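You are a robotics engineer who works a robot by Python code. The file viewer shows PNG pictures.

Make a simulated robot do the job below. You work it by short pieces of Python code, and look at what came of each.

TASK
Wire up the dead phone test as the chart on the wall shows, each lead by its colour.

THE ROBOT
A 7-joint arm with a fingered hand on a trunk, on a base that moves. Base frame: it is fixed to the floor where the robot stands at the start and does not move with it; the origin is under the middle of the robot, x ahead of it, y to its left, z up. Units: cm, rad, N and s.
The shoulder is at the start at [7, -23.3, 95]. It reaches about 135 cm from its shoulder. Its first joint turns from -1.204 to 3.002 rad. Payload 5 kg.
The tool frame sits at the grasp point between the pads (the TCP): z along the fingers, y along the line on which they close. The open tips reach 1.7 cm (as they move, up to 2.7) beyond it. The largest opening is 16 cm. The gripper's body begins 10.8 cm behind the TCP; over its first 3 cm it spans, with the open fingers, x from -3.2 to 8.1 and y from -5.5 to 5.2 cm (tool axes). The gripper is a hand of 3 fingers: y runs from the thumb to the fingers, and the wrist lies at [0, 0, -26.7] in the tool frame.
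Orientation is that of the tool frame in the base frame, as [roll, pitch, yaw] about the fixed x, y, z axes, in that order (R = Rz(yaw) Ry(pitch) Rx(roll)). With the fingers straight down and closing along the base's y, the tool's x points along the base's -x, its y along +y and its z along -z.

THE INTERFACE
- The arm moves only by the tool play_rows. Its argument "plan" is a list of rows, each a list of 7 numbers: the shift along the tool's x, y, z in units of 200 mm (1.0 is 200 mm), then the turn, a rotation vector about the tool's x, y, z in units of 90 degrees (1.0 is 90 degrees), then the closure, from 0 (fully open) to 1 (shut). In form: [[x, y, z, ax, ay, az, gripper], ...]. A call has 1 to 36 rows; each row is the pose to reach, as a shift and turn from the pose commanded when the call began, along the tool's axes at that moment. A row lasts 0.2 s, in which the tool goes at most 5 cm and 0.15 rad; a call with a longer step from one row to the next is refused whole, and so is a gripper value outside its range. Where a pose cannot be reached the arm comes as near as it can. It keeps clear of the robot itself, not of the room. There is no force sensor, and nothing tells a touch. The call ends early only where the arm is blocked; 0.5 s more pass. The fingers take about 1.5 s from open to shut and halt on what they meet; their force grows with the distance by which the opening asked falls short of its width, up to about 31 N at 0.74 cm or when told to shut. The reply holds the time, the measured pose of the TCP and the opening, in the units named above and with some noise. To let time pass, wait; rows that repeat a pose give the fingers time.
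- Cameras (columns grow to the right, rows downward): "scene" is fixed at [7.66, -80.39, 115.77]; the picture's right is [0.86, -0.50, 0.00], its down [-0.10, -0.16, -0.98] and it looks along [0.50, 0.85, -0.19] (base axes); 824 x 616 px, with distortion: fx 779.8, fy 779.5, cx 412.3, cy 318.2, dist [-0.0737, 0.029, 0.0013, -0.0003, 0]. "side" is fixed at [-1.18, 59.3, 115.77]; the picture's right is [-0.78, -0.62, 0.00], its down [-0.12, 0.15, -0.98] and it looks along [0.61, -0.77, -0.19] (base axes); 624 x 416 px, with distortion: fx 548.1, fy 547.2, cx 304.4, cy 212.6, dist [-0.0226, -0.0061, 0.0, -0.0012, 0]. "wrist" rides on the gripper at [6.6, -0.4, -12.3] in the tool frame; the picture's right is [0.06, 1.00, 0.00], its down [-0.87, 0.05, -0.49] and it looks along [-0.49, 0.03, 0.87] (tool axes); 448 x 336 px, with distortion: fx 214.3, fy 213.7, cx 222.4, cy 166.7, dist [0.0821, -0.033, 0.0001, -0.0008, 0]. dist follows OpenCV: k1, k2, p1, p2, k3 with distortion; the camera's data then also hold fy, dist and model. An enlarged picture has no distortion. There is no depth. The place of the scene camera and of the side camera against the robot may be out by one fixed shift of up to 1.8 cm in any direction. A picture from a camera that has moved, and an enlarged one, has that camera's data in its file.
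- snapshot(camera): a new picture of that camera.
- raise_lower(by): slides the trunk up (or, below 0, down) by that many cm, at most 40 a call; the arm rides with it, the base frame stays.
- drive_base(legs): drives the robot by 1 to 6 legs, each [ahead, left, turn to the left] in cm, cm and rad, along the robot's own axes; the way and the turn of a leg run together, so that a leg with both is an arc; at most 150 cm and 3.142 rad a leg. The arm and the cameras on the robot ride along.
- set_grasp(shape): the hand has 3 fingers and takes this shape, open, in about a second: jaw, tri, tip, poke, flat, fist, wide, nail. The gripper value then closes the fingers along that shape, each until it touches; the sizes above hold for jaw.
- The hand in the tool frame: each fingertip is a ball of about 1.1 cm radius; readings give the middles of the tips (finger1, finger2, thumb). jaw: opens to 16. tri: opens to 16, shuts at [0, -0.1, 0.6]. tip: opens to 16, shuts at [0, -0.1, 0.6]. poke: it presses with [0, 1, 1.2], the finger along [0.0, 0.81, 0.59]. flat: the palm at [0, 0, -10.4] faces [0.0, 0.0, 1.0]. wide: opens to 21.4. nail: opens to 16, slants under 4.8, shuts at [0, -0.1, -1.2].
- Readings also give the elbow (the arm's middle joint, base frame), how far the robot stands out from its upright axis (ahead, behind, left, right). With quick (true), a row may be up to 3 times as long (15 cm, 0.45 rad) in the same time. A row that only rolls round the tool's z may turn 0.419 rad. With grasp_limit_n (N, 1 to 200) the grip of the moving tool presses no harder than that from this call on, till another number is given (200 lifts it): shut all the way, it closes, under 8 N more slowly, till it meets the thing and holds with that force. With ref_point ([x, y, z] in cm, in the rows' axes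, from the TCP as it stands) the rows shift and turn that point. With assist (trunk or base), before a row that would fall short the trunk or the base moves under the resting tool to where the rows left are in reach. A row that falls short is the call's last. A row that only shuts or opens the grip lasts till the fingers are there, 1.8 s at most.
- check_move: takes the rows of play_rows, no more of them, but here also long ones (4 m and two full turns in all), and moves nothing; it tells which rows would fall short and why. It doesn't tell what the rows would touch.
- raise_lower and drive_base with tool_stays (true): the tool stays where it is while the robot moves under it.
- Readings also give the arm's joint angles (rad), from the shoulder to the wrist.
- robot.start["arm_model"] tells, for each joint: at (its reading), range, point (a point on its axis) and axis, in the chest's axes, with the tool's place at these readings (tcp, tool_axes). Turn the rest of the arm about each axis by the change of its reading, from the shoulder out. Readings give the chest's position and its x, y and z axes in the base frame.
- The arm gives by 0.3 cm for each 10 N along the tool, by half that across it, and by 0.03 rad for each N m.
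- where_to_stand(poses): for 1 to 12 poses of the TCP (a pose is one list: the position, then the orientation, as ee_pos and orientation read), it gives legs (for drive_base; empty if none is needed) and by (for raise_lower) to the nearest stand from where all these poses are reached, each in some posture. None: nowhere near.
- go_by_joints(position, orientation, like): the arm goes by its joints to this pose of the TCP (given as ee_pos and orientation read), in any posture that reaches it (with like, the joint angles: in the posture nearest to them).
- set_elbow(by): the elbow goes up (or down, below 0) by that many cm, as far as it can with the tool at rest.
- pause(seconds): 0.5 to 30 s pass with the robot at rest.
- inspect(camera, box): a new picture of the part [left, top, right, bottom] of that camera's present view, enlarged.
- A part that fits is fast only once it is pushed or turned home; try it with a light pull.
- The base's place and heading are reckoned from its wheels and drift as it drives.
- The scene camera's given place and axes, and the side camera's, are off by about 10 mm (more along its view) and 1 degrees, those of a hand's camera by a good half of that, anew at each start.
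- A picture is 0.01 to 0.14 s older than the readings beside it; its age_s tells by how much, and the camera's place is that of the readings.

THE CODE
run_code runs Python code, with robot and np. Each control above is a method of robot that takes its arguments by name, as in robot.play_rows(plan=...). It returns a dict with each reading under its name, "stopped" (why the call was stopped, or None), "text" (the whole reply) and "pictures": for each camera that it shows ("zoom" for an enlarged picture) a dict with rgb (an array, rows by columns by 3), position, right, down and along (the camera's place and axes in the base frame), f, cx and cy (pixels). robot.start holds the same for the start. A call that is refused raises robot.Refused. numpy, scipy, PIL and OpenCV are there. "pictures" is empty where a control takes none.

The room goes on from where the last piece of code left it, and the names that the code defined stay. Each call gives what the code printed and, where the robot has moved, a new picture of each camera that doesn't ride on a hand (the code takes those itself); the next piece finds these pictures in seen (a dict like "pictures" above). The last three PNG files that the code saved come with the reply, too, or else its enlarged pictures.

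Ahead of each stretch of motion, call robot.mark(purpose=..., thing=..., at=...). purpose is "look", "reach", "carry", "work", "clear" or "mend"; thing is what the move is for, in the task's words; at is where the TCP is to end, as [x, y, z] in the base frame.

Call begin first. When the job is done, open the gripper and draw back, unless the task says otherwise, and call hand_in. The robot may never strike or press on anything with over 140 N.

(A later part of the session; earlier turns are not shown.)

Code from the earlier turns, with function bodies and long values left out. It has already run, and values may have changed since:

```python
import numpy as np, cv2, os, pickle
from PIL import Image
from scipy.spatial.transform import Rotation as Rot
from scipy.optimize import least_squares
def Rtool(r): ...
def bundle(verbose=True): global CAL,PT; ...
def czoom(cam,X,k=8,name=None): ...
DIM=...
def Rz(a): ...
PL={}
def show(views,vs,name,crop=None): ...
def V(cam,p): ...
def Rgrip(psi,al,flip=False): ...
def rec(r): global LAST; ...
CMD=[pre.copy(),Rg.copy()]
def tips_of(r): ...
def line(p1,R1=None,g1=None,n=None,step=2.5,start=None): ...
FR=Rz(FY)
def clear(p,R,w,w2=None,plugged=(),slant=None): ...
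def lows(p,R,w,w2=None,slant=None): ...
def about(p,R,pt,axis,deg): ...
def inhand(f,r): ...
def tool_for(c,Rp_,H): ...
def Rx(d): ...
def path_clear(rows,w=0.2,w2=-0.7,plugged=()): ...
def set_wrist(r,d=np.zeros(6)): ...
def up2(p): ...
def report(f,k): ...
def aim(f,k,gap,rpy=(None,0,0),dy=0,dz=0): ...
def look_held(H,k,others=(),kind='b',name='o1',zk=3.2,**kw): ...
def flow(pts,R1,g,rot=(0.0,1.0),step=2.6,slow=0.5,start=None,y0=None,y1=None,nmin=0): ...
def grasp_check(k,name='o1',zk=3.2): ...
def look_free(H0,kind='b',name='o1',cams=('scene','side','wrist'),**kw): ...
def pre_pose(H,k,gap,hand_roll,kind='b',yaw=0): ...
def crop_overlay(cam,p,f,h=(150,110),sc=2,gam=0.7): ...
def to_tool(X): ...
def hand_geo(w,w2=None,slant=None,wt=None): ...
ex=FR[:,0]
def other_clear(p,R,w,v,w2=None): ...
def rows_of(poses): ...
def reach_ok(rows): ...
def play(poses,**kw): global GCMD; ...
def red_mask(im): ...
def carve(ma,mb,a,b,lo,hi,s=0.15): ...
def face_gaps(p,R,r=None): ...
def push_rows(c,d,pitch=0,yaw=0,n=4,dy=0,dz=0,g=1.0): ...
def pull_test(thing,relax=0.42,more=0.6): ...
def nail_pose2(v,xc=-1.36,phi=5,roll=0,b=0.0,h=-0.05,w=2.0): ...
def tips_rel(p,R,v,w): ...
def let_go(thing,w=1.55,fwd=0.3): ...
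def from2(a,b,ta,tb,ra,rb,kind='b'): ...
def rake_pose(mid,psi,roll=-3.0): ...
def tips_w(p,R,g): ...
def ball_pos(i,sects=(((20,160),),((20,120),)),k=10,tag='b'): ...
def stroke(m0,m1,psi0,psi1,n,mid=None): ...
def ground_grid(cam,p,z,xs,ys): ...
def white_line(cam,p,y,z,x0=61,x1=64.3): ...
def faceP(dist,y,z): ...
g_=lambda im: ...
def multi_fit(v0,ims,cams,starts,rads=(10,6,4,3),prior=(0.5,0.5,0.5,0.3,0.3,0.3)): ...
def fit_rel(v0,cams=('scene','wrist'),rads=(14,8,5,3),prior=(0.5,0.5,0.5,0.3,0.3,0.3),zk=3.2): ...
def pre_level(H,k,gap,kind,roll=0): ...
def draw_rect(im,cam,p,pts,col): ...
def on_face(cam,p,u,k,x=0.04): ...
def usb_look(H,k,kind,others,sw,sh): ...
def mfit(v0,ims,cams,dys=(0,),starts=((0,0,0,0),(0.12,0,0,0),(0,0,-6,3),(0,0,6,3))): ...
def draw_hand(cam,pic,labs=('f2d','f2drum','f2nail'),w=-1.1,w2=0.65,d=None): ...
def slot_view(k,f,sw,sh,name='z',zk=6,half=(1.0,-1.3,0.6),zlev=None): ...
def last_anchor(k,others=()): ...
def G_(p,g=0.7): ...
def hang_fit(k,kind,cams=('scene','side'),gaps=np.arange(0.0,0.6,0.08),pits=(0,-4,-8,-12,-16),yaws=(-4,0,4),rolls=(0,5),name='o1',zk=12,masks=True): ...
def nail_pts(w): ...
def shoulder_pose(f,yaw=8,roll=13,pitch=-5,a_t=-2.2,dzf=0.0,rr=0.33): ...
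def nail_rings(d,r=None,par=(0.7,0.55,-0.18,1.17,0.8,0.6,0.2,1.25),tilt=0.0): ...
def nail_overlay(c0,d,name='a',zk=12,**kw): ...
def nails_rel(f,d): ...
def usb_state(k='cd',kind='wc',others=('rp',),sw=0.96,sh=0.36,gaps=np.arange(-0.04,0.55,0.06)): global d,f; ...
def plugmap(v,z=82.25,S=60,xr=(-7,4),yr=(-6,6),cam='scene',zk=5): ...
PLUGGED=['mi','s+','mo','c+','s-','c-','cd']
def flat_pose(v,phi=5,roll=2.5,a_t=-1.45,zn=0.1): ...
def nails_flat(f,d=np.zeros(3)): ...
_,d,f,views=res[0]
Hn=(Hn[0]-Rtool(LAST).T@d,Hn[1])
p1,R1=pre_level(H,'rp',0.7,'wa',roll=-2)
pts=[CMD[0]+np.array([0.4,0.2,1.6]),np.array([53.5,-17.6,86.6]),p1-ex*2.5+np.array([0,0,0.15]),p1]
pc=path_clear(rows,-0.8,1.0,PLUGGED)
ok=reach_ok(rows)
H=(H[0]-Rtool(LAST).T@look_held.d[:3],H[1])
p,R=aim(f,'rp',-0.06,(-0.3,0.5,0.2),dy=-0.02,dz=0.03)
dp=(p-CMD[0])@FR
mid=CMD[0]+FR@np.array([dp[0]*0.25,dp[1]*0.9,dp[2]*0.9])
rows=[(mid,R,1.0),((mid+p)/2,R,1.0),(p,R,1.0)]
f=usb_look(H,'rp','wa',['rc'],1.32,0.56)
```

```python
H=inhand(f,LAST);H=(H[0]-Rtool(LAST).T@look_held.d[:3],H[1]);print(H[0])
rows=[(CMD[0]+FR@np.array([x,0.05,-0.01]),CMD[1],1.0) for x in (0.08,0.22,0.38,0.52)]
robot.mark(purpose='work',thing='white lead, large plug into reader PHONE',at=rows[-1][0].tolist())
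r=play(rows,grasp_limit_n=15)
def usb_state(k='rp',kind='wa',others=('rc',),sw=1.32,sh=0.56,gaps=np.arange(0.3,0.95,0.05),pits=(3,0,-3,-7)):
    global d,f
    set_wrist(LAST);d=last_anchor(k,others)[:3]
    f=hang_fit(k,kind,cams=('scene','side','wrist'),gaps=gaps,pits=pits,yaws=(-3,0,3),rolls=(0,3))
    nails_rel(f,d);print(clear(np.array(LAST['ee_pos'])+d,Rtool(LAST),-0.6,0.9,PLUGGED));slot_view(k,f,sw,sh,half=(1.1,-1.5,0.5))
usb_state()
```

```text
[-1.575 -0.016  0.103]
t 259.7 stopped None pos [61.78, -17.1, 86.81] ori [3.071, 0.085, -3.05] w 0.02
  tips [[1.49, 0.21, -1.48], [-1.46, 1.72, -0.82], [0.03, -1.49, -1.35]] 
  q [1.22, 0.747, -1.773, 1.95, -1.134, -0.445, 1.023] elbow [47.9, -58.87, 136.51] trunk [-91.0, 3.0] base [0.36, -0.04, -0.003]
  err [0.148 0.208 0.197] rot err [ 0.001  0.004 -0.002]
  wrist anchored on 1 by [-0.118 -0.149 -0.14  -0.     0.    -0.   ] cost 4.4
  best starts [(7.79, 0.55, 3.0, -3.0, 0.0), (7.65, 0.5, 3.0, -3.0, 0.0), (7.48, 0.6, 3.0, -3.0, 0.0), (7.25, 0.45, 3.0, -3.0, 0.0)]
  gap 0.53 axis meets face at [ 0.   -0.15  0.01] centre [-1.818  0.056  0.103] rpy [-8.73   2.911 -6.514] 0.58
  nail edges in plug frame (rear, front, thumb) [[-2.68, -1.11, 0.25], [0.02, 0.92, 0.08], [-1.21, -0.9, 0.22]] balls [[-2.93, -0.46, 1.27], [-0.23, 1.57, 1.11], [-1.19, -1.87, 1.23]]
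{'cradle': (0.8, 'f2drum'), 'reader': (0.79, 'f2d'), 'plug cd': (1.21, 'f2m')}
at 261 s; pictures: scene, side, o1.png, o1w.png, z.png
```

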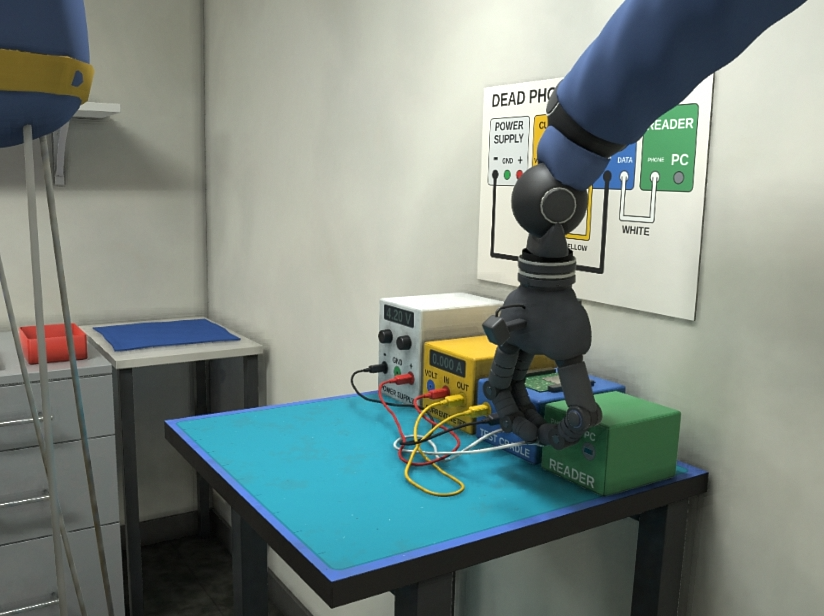

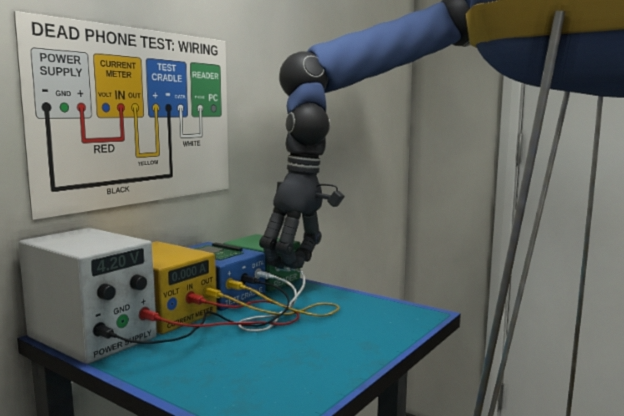

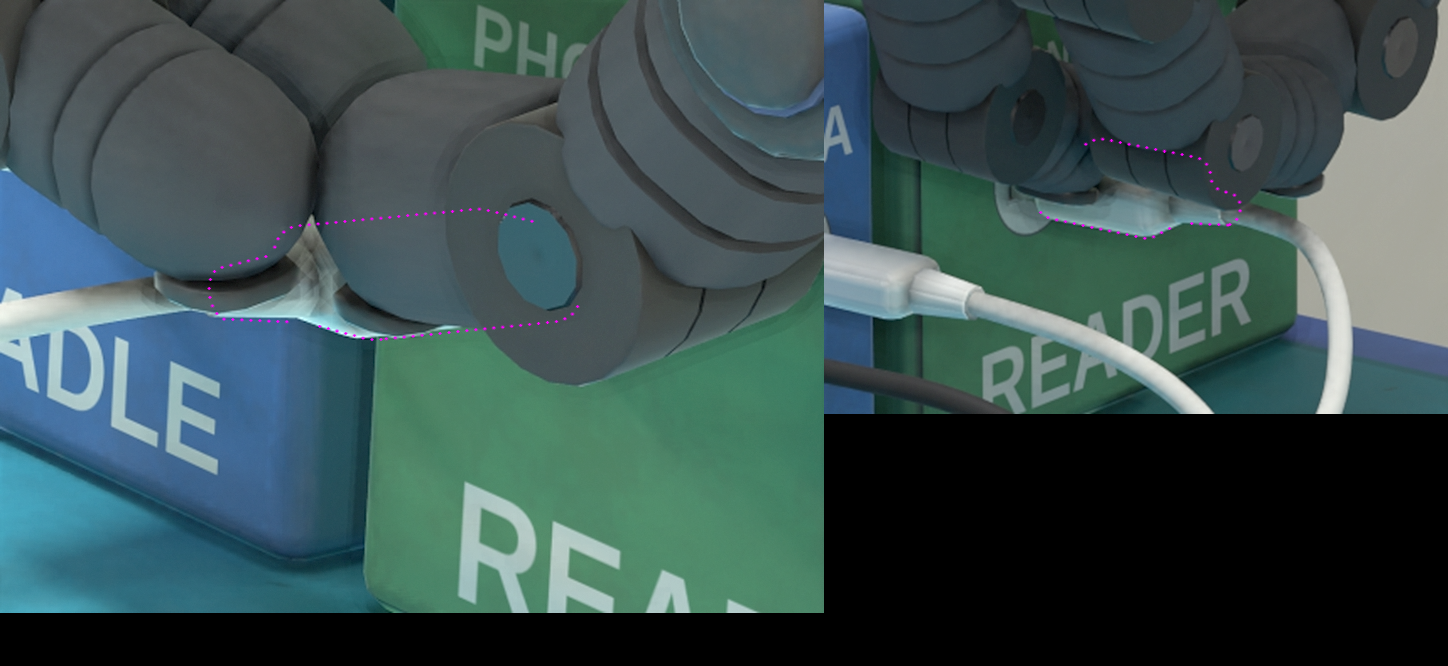

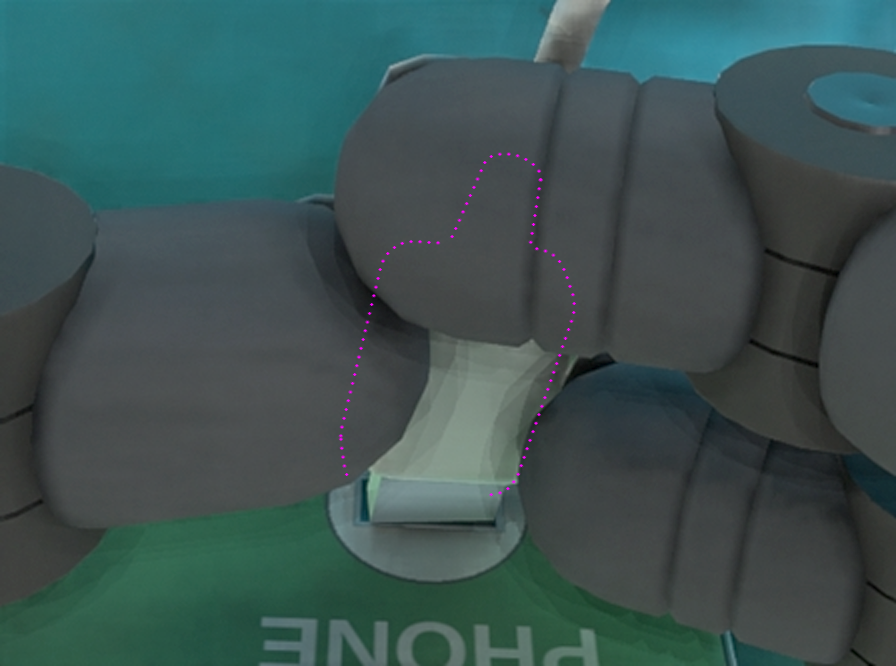

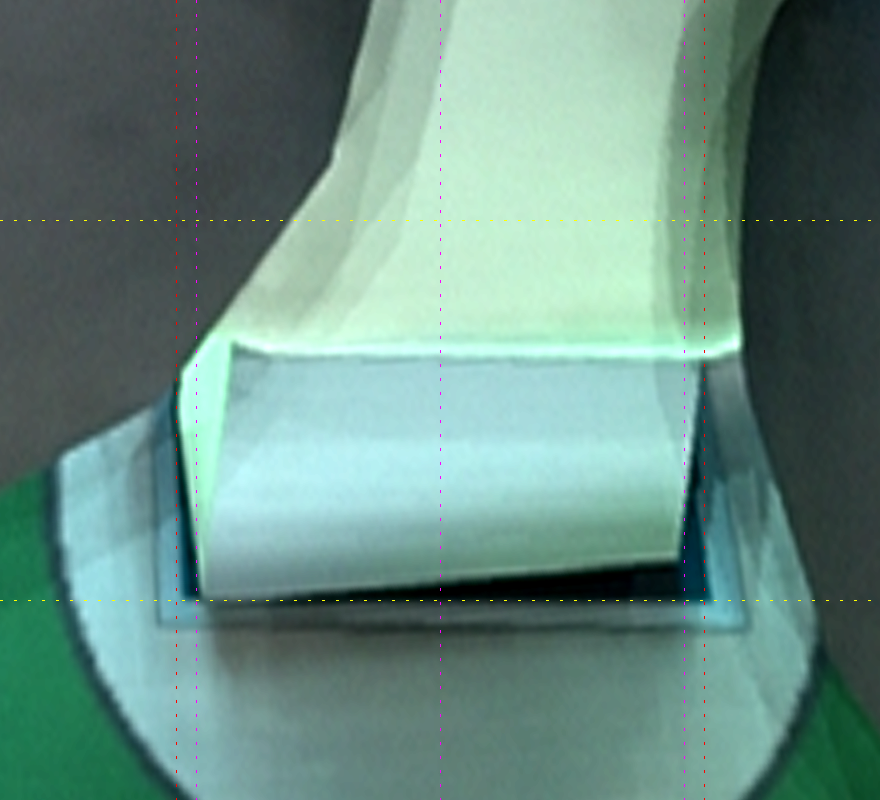

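```python
cn=PT['rp']+FR@np.array([-1.9,0.9,0.2]);rows=[(CMD[0]+FR@np.array([0,0,-0.04]),CMD[1],1.0)]
for s in (0.2,0.5,0.8,1.0):
    p,R=about(CMD[0],CMD[1],cn,FR[:,0],5.0*s);rows.append((p+FR@np.array([-1.05*s,0.0,-0.04-0.04*s]),R,1.0))
print((rows[-1][0]-CMD[0])@FR)
robot.mark(purpose='work',thing='white lead, large plug into reader PHONE',at=rows[-1][0].tolist())
r=play(rows,grasp_limit_n=1)
usb_state(gaps=np.arange(0.45,1.5,0.07))
```

```text
[-1.05   0.012 -0.171]
t 262.4 stopped None pos [60.58, -17.23, 86.51] ori [2.986, 0.097, -3.059] w 0.0
  tips [[1.45, 0.74, -1.2], [-1.51, 1.39, -1.01], [0.07, -1.53, -1.05]] 
  q [1.194, 0.808, -1.768, 1.977, -1.03, -0.422, 0.948] elbow [45.22, -61.41, 135.96] trunk [-91.0, 3.0] base [0.36, -0.04, -0.003]
  err [-0.003  0.104  0.068] rot err [-0.001 -0.003 -0.003]
  wrist anchored on 2 by [-0.055 -0.035 -0.084 -0.003  0.     0.002] cost 5.49
  best starts [(6.51, 1.22, -7.0, 3.0, 0.0), (6.14, 1.22, -7.0, 3.0, 3.0), (6.06, 1.29, -7.0, 3.0, 0.0), (6.01, 1.43, -3.0, 3.0, 3.0)]
  gap 1.23 axis meets face at [0.   0.09 0.07] centre [-2.498 -0.101 -0.268] rpy [-2.071 -7.608  4.402] 0.91
  nail edges in plug frame (rear, front, thumb) [[-3.13, 0.17, 0.67], [-0.16, 0.75, 0.47], [-1.78, -0.45, 0.29]] balls [[-3.07, 0.76, 1.76], [-0.1, 1.34, 1.57], [-1.78, -1.5, 1.22]]
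{'plug cd': (1.46, 'f2m')}
at 262 s; pictures: scene, side, o1.png, o1w.png, z.png
```

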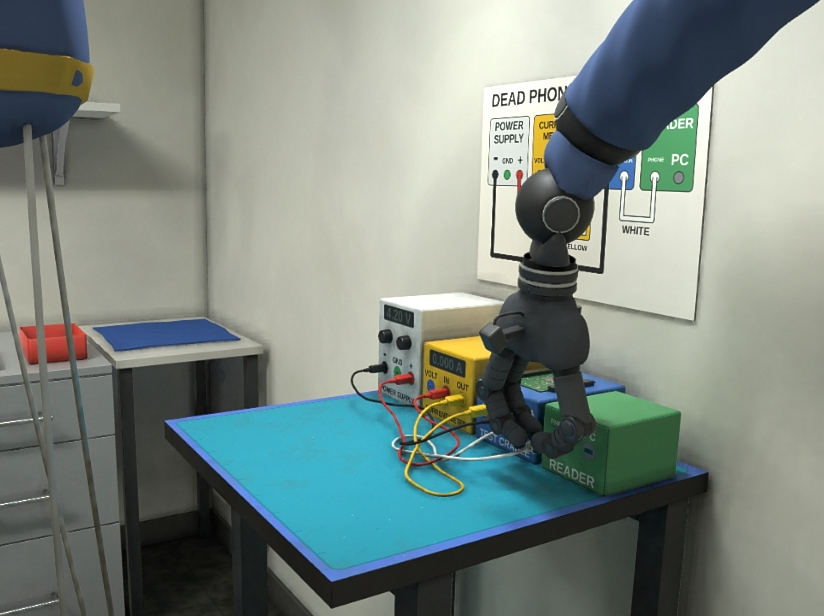

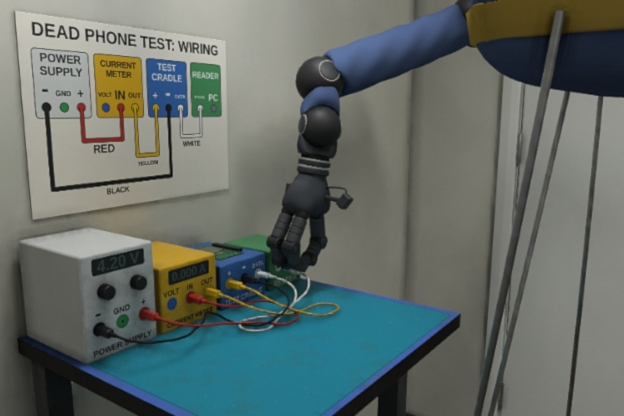

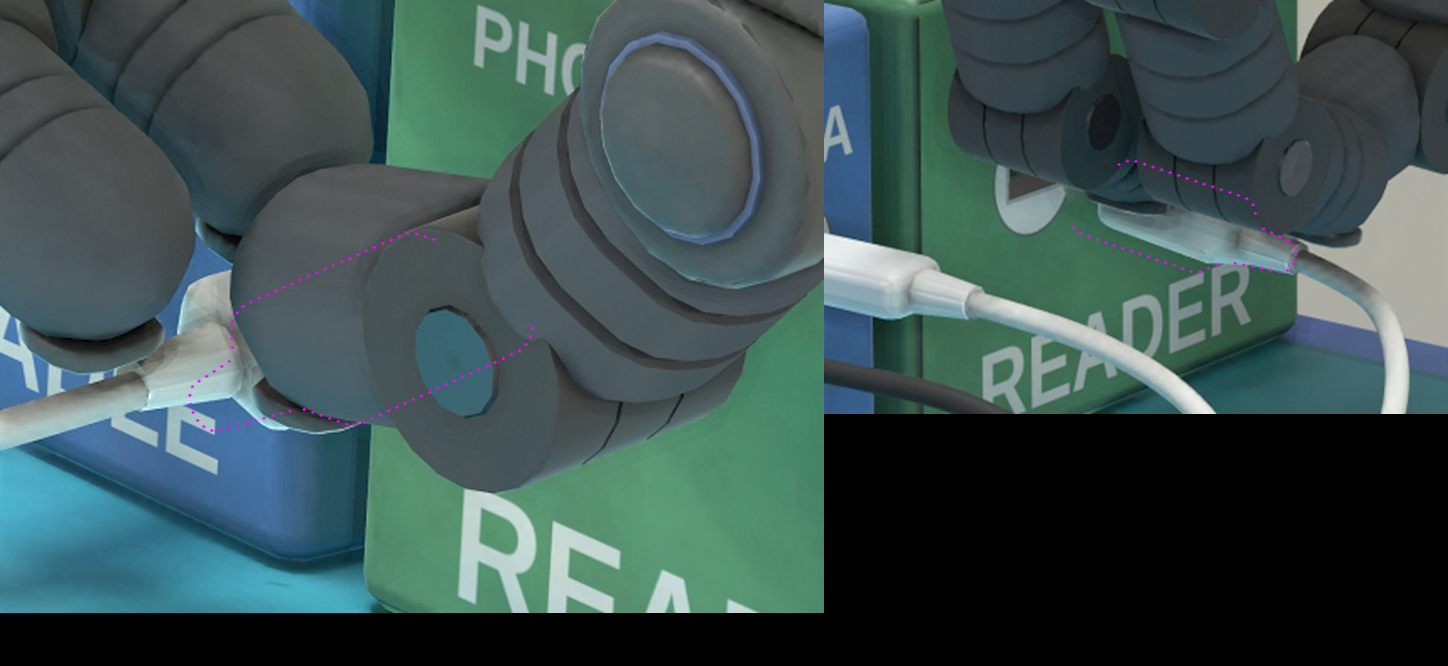

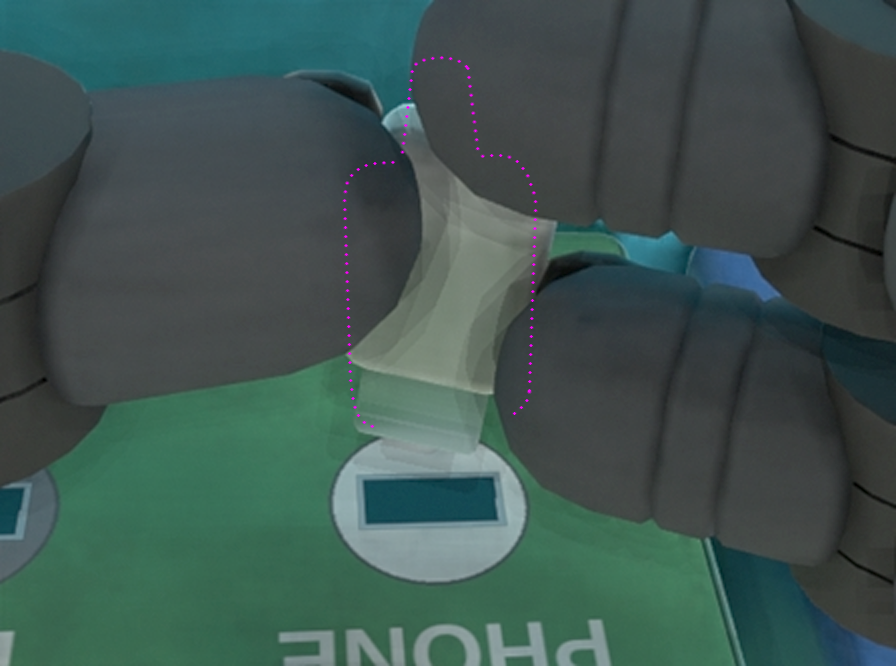

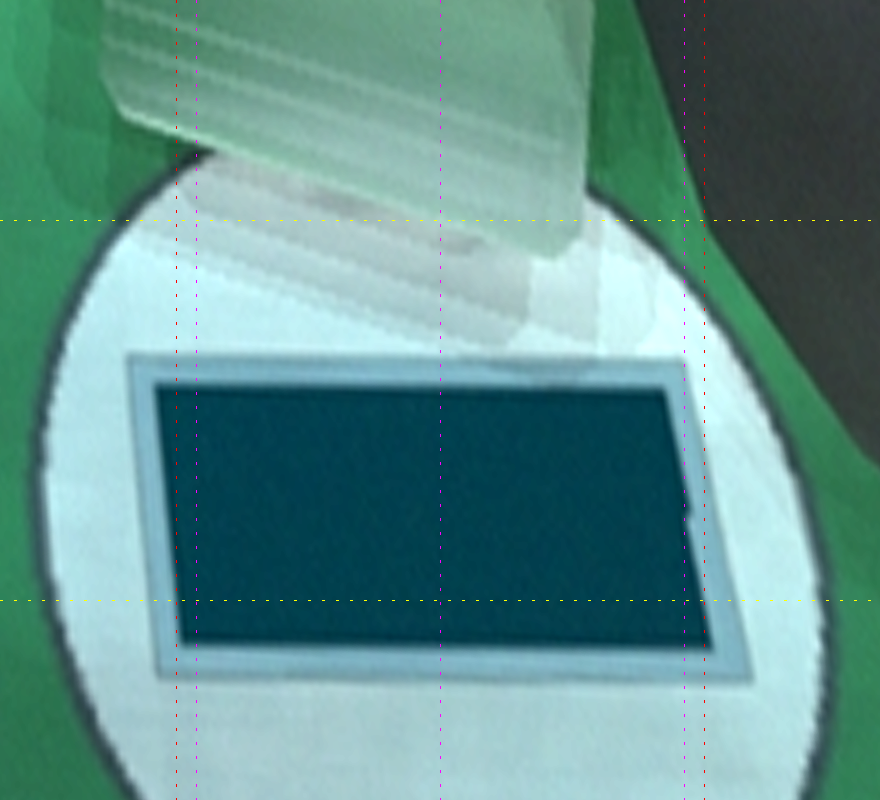

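```python
set_wrist(LAST,np.r_[d,0,0,0])
v1=dict(c=PT['rp']+FR@np.array([-3.05,0.05,-0.1]),R=FR@Rot.from_euler('xyz',np.radians([12,-2,-6])).as_matrix(),kind='wa')
cams=('scene','side','wrist');ims=[czoom('scene',v1['c'],12),czoom('side',v1['c'],12),up2(czoom('wrist',v1['c'],3.2))]
f,views=mfit(v1,ims,cams,dys=(-0.1,0.1),starts=((0,0,0,0),(0.15,0,0,0),(-0.15,0,0,0),(0,-0.1,5,-3),(0,0.1,-5,3)))
report(f,'rp');print(((tips_of(LAST)+d-f['c'])@f['R']).round(2));nails_flat(f,d)
show(views[:2],[f],'o1');show(views[2:],[f],'o2')
```

```text
12.0 [ 61.7  -17.2   86.31] [13.5 -5.3 -2.9] 0.5
9.0 [ 61.59 -17.07  86.38] [11.5 -3.1 -6.6] 0.67
8.8 [ 61.57 -16.99  86.55] [-2.5 -1.8 -8.9] 0.55
8.3 [ 61.61 -17.09  86.36] [12.6 -3.3 -6.2] 0.55
8.9 [ 61.77 -16.94  86.38] [19.6 -4.6 -3.3] 0.54
8.9 [ 61.49 -16.93  86.58] [-5.2 -2.9 -7.3] 0.6
8.8 [ 61.58 -17.02  86.38] [13.6 -3.7 -6. ] 0.6
8.8 [ 61.76 -17.02  86.36] [18.2 -4.  -5.2] 0.51
tip rel socket [-0.828 -0.237  0.012] rpy [13.493 -5.312 -4.984] med 0.4957182322146281 190
[[-2.67  0.56  1.43]
 [ 0.18  1.57  1.12]
 [-1.   -1.52  1.39]]
  nail edges in plug frame (rear, front, thumb) [[-2.59, -0.25, 0.49], [0.26, 0.76, 0.18], [-1.14, -0.71, 0.26]]
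at 262 s; pictures: o1.png, o2.png
```

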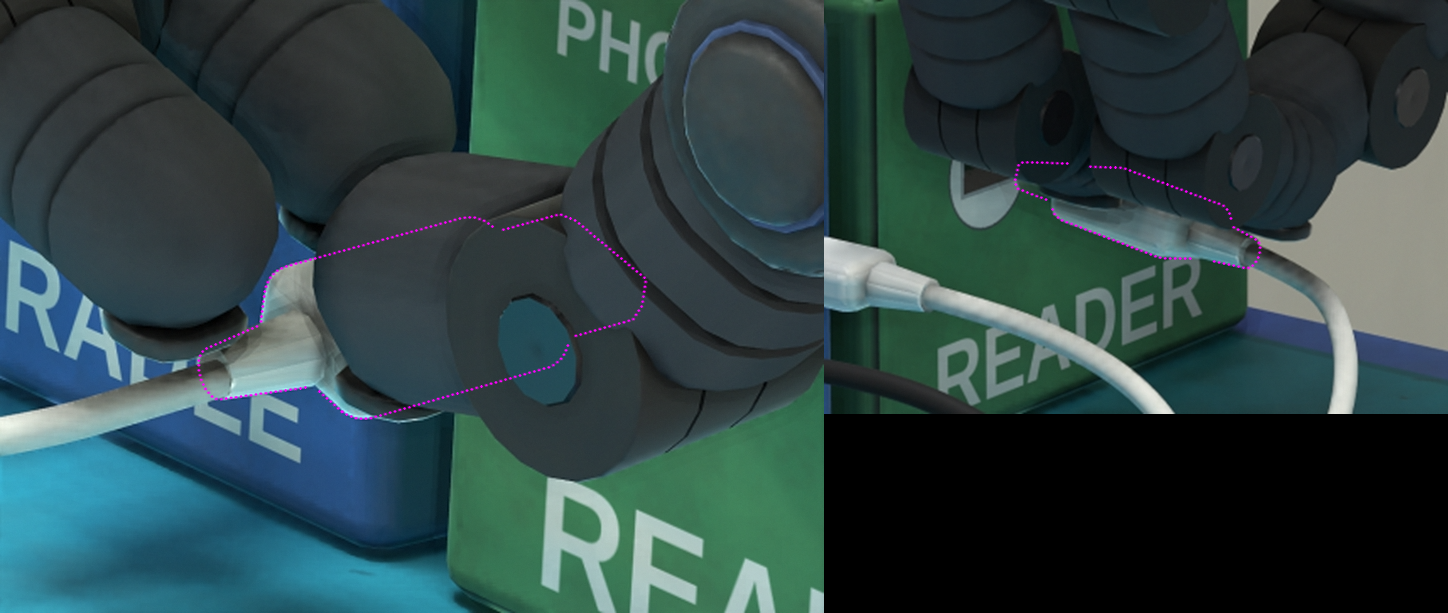

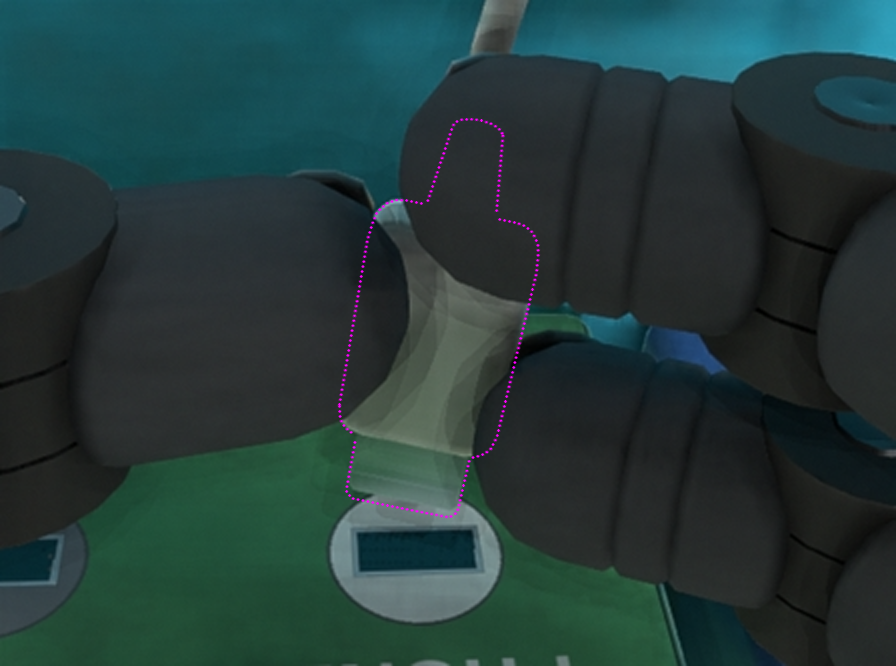

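```python
H=inhand(f,LAST);H=(H[0]-Rtool(LAST).T@d,H[1]);print(H[0])
def Ry_(a): return Rot.from_euler('y',np.radians(a)).as_matrix()
cd_cable=PT['cd']+np.array([[-3.6,0,-0.05],[-4.6,0,-0.25],[-5.6,0.1,-0.7],[-6.6,0.3,-1.4],[-7.5,0.7,-2.3],[-8.3,1.3,-3.3]])@FR.T
def cable_clear(p,R,w,w2=None,C=cd_cable):
    G,lab=hand_geo(w,w if w2 is None else w2);X=G[:,:3]@R.T+p;Cc=np.vstack([a+(b-a)*t for a,b in zip(C,C[1:]) for t in np.linspace(0,1,5)])
    D=np.linalg.norm(X[:,None]-Cc[None],axis=2).min(1)-G[:,3]-0.19;return round(float(D.min()),2),lab[D.argmin()]
def tri_pose(v,phi=1,pitch=-8,roll=-2,a_rb=-2.42,zf=0.17):
    W=DIM[v['kind']]['W'];R=Rz(v['yaw']+np.radians(phi))@Ry_(pitch)@Rx(roll)@Rgrip(0,0);Rp=Rz(v['yaw'])
    def pts(x): return [(R@q+x[:3]-v['c'])@Rp for q in(np.array([-1.5,0.35+x[3]/2,-0.1]),np.array([0,-0.3-x[3]/2,-0.2]),np.array([1.5,x[3]/2-0.1,-0.22]),np.array([1.5,0.65+x[3]/2,-1.2]),np.array([-1.5,1.1+x[3]/2,-1.1]))]
    def res(x): A,B,C,D,E=pts(x);return [A[1]-W/2,B[1]+W/2,D[0]-a_rb,A[2]-zf]
    x=least_squares(res,np.r_[v['c'],0.8]).x;print('  w',round(x[3],2),dict(zip(('front nail','thumb nail','rear nail','rear ball','front ball'),[q.round(2).tolist() for q in pts(x)])));return x[:3],R
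cs=np.array([58.6,-20.7,82.58]);ys=np.radians(-12)
pd_,Rd=tool_for(cs,Rz(ys)@Ry_(-6)@Rx(2),H);print(pd_,np.degrees(Rot.from_matrix(Rd).as_euler('xyz')),lows(pd_,Rd,0,0.7),clear(pd_,Rd,2.2,2.2,PLUGGED),cable_clear(pd_,Rd,2.2))
vv=dict(c=np.array([cs[0],cs[1],82.49]),yaw=ys,R=Rz(ys),kind='wa')
pt,Rt=tri_pose(vv);print(pt,np.degrees(Rot.from_matrix(Rt).as_euler('xyz')),lows(pt,Rt,2.0),clear(pt,Rt,2.2,2.2,PLUGGED),cable_clear(pt,Rt,2.2))
Ht=(Rt.T@(vv['c']-pt),Rt.T@vv['R'])
for gap in (0.1,-0.3,-0.45,-0.55):
    p,R=pre_level(Ht,'rp',gap,'wa');print(gap,clear(p,R,0,0.9,PLUGGED))
pts=[CMD[0]+np.array([-1.0,-1.2,-0.2]),pd_+np.array([0.2,0.2,2.0]),pd_]
rows=flow(pts,Rd,1.0,rot=(0.0,0.8),step=1.0)
print(len(rows),path_clear(rows,-0.6,0.7,PLUGGED),min(cable_clear(p,R,0,0.7) for p,R,g in rows),reach_ok(rows))
a=czoom('scene',np.array([54,-10,83]),3.2);b=czoom('side',np.array([54,-10,83]),3.2)
ims=[]
for cam,p in(('scene',a),('side',b)):
    im=G_(p,0.85);prj,_=V(cam,p)
    for u in prj(cd_cable): cv2.circle(im,tuple(np.round(u).astype(int)),2,(255,0,255),-1)
    ims.append(im)
Image.fromarray(np.hstack([ims[0],np.pad(ims[1],((0,ims[0].shape[0]-ims[1].shape[0]),(0,0),(0,0)))])).save('a.png')
```

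```text
[-1.158 -0.065  0.219]
[ 57.437 -20.534  82.7  ] [-177.441    4.731  175.502] [('f1nail', 0.36), ('f1d', 0.59), ('f2nail', 0.6), ('tnail', 0.6), ('f2d', 0.82), ('td', 0.86), ('f1drum', 1.09)] {'table': (0.31, 'f1nail'), 'plug cd': (1.47, 'f2drum')} (1.8, 'f2drum')
  w 1.01 {'front nail': [0.71, 0.84, 0.17], 'thumb nail': [-0.77, -0.84, 0.12], 'rear nail': [-2.27, 0.34, -0.11], 'rear ball': [-2.42, 1.12, 0.83], 'front ball': [0.56, 1.62, 1.13]}
[ 57.855 -20.585  82.382] [-178.    8.  169.] [('f1nail', -0.09), ('f1d', 0.16), ('tnail', 0.27), ('f2nail', 0.32), ('td', 0.54), ('f2d', 0.58), ('f1drum', 0.62)] {'table': (-0.1, 'f1nail'), 'plug cd': (1.48, 'f2p')} (1.75, 'f2drum')
0.1 {'cradle': (0.67, 'f2drum'), 'reader': (0.79, 'f2d'), 'plug cd': (0.6, 'f2m')}
-0.3 {'cradle': (0.27, 'f2drum'), 'reader': (0.39, 'f2d'), 'plug cd': (0.57, 'f2drum')}
-0.45 {'cradle': (0.12, 'f2drum'), 'reader': (0.24, 'f2d'), 'plug cd': (0.57, 'f2drum')}
-0.55 {'cradle': (0.02, 'f2drum'), 'reader': (0.14, 'f2d'), 'plug cd': (0.57, 'f2drum')}
9 ({'table': (0.38, 'f1nail')}, np.float64(0.9657961832702663), np.float64(0.04494802855288944)) (2.04, 'f2drum') True
at 262 s; pictures: scene, side, a.png
```

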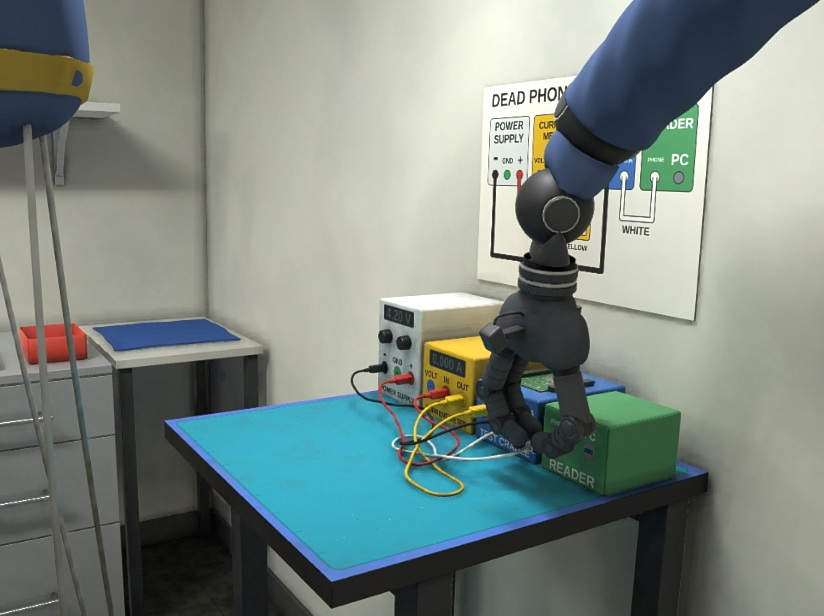

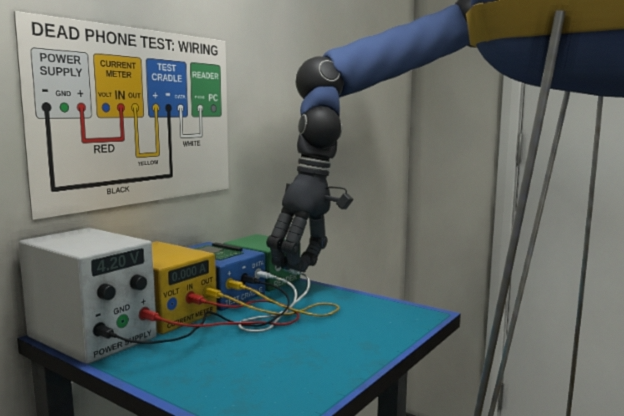

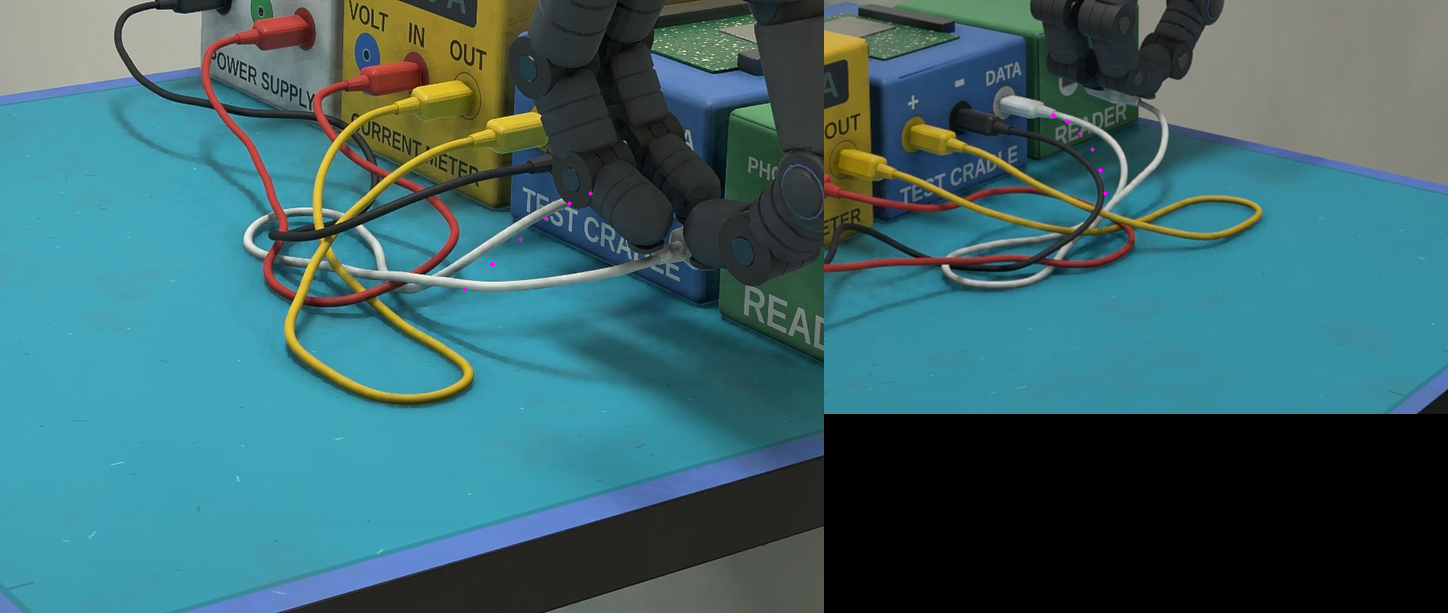

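```python
cs=np.array([58.2,-20.5,82.6]);ys=np.radians(-20)
pd_,Rd=tool_for(cs,Rz(ys)@Ry_(-7)@Rx(3),H);print(pd_,np.degrees(Rot.from_matrix(Rd).as_euler('xyz')),clear(pd_,Rd,2.2,2.2,PLUGGED),cable_clear(pd_,Rd,2.2))
pts=[CMD[0]+np.array([-1.2,-1.2,-0.2]),pd_+np.array([0.2,0.2,2.0]),pd_]
rows=flow(pts,Rd,1.0,rot=(0.0,0.8),step=1.0)
pc=path_clear(rows,-0.6,0.7,PLUGGED);print(len(rows),pc,min(cable_clear(p,R,0,0.7) for p,R,g in rows))
assert all(v_[0]>0.8 for k_,v_ in pc[0].items() if k_!='table')
robot.mark(purpose='mend',thing='white lead, large plug',at=pd_.tolist())
r=play(rows+[(pd_,Rd,1.0),(pd_,Rd,1-2.1/16)],grasp_limit_n=4)
set_wrist(LAST)
v0=dict(c=np.array([cs[0],cs[1],82.49]),R=Rz(ys),kind='wa')
cams=('scene','wrist');ims=[czoom('scene',v0['c'],9),up2(czoom('wrist',v0['c'],3.2))]
views=[V(c,p) for c,p in zip(cams,ims)];show(views,[dict(v0,yaw=ys,d=DIM['wa'])],'a')
PL['wa']=dict(v0,yaw=ys)
f,Tf=grasp_check('wa');nails_flat(f)
```

```text
[ 57.069 -20.177  82.698] [-178.299    5.852  167.536] {'table': (0.3, 'f1nail'), 'plug cd': (1.46, 'f2p')} (1.8, 'f2p')
9 ({'table': (0.34, 'f1nail')}, np.float64(0.9730218544854756), np.float64(0.06157982223693198)) (2.02, 'f2p')
t 265.7 stopped None pos [57.08, -20.0, 82.63] ori [-3.114, 0.103, 2.923] w 2.03
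  tips [[1.5, 2.05, -1.19], [-1.48, 2.11, -1.21], [-0.09, -2.29, -1.24]] 
  q [1.155, 0.726, -1.81, 1.974, -1.215, -0.593, 1.422] elbow [47.29, -57.54, 133.33] trunk [-91.0, 3.0] base [0.36, -0.04, -0.003]
  err [ 0.011  0.177 -0.068] rot err [ 0.002 -0.001 -0.001]
  seen from wrist: shift [0.058 0.024 0.   ] dyaw -3.4 med 1.24
  shut tips in plug frame [[-3.19, 1.42, 1.08], [-0.26, 1.99, 1.39], [-1.08, -1.81, 1.48]] open [[-3.26, 1.73, 1.11], [-0.36, 2.35, 1.44], [-0.9, -2.24, 1.45]]
  nail edges in plug frame (rear, front, thumb) [[-3.01, 0.98, 0.15], [-0.11, 1.6, 0.47], [-0.95, -1.36, 0.35]]
at 266 s; pictures: scene, side, a.png, o1.png
```

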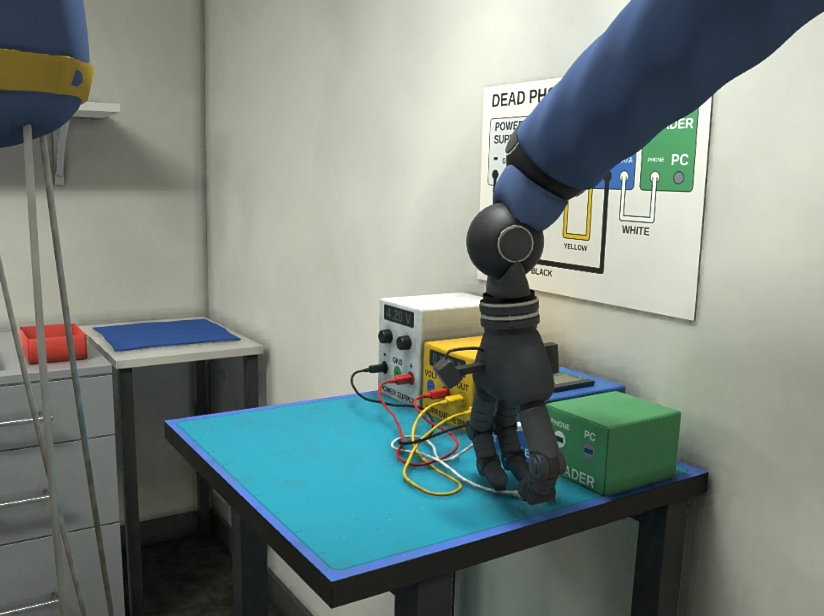

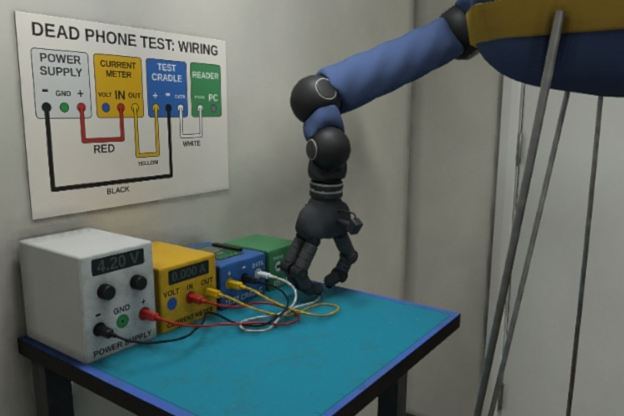

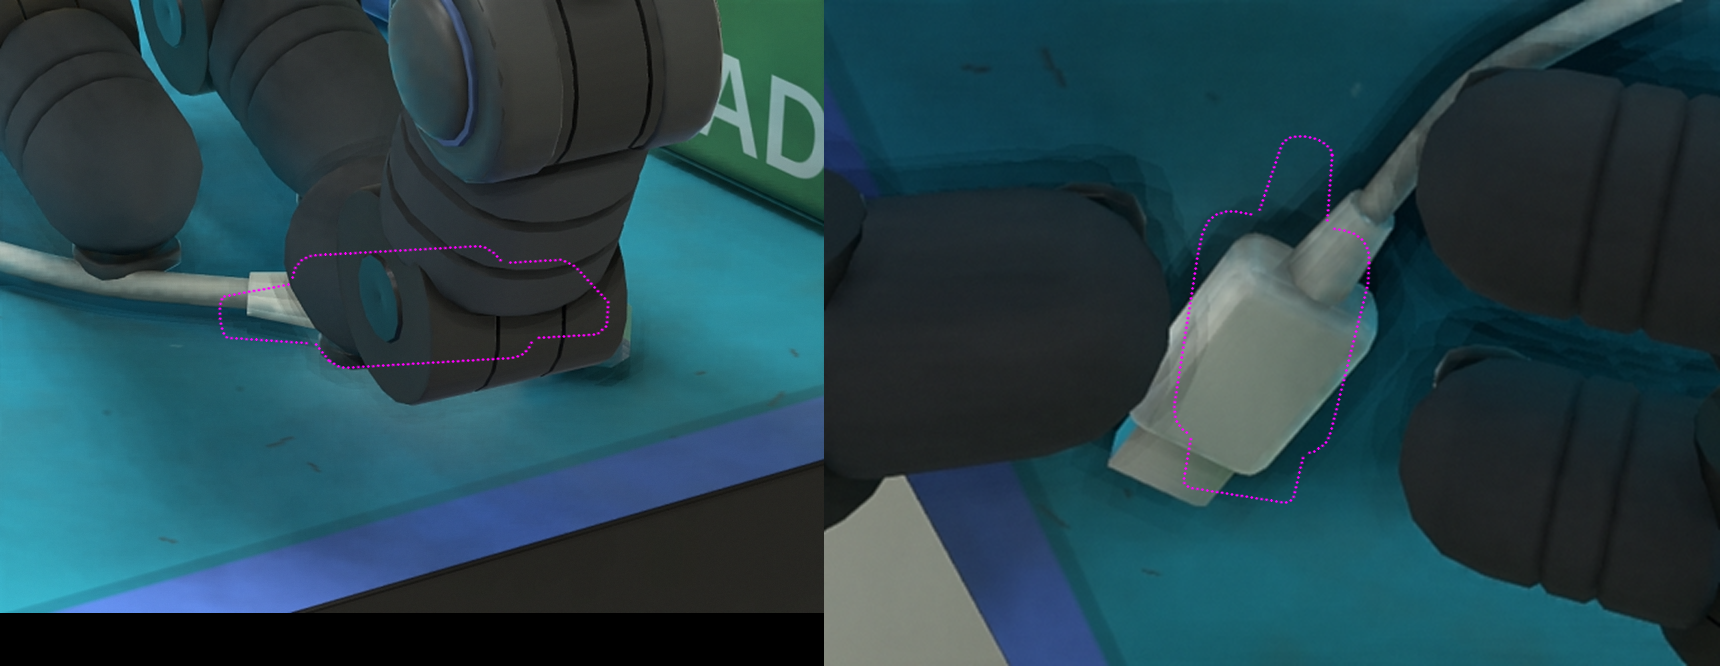

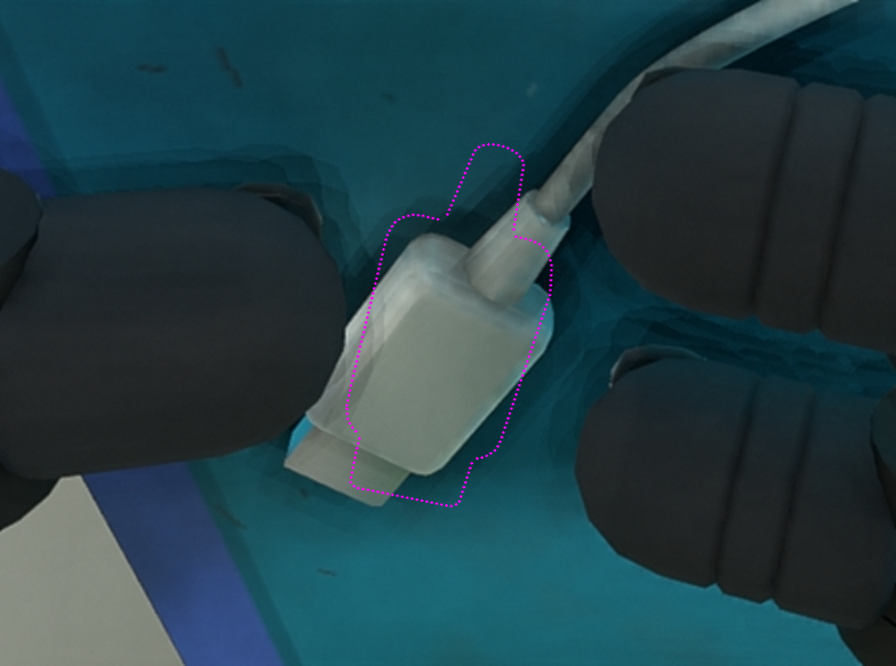

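```python
set_wrist(LAST)
v1=dict(c=np.array([58.35,-20.45,82.7]),R=Rot.from_euler('xyz',np.radians([-22,0,-47])).as_matrix(),kind='wa')
cams=('scene','side','wrist');ims=[czoom('scene',v1['c'],10),czoom('side',v1['c'],10),up2(czoom('wrist',v1['c'],3.2))]
f,views=mfit(v1,ims,cams,dys=(-0.15,0.1),starts=((0,0,0,0),(0.15,0,0,0),(-0.15,0,0,0),(0,-0.1,8,0),(0,0.1,-8,0)))
print(f['c'],np.degrees(Rot.from_matrix(f['R']).as_euler('xyz')));print(((tips_of(LAST)-f['c'])@f['R']).round(2));nails_flat(f)
show(views[:2],[f],'o1');show(views[2:],[f],'o2')
wz=up2(czoom('wrist',v1['c']+np.array([-2,3,0]),1.3));Image.fromarray(G_(wz,0.6)).save('w.png')
```

```text
11.1 [ 58.36 -20.7   82.62] [  1.2   3.1 -40.8] 0.42
7.1 [ 58.52 -20.72  82.6 ] [-18.1   1.7 -43. ] 0.83
6.7 [ 58.08 -20.45  82.84] [-25.4  -2.6 -43.2] 0.92
4.6 [ 58.35 -20.59  82.81] [-25.7   0.7 -46.4] 1.04
3.7 [ 58.33 -20.21  82.68] [-19.5  -5.6 -51.5] 0.98
3.7 [ 58.63 -20.58  82.51] [-19.    0.5 -47.3] 1.15
3.7 [ 58.41 -20.34  82.77] [-23.8  -0.9 -47.5] 1.02
3.6 [ 58.35 -20.39  82.63] [ -7.   -2.5 -49.9] 0.71
[ 58.356 -20.698  82.621] [  1.226   3.051 -40.822]
[[-3.87  0.78  0.76]
 [-1.31  2.25  1.19]
 [-0.46 -2.28  1.34]]
  nail edges in plug frame (rear, front, thumb) [[-3.37, 0.12, -0.16], [-0.81, 1.59, 0.27], [-0.72, -1.49, 0.21]]
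at 266 s; pictures: o1.png, o2.png, w.png
```

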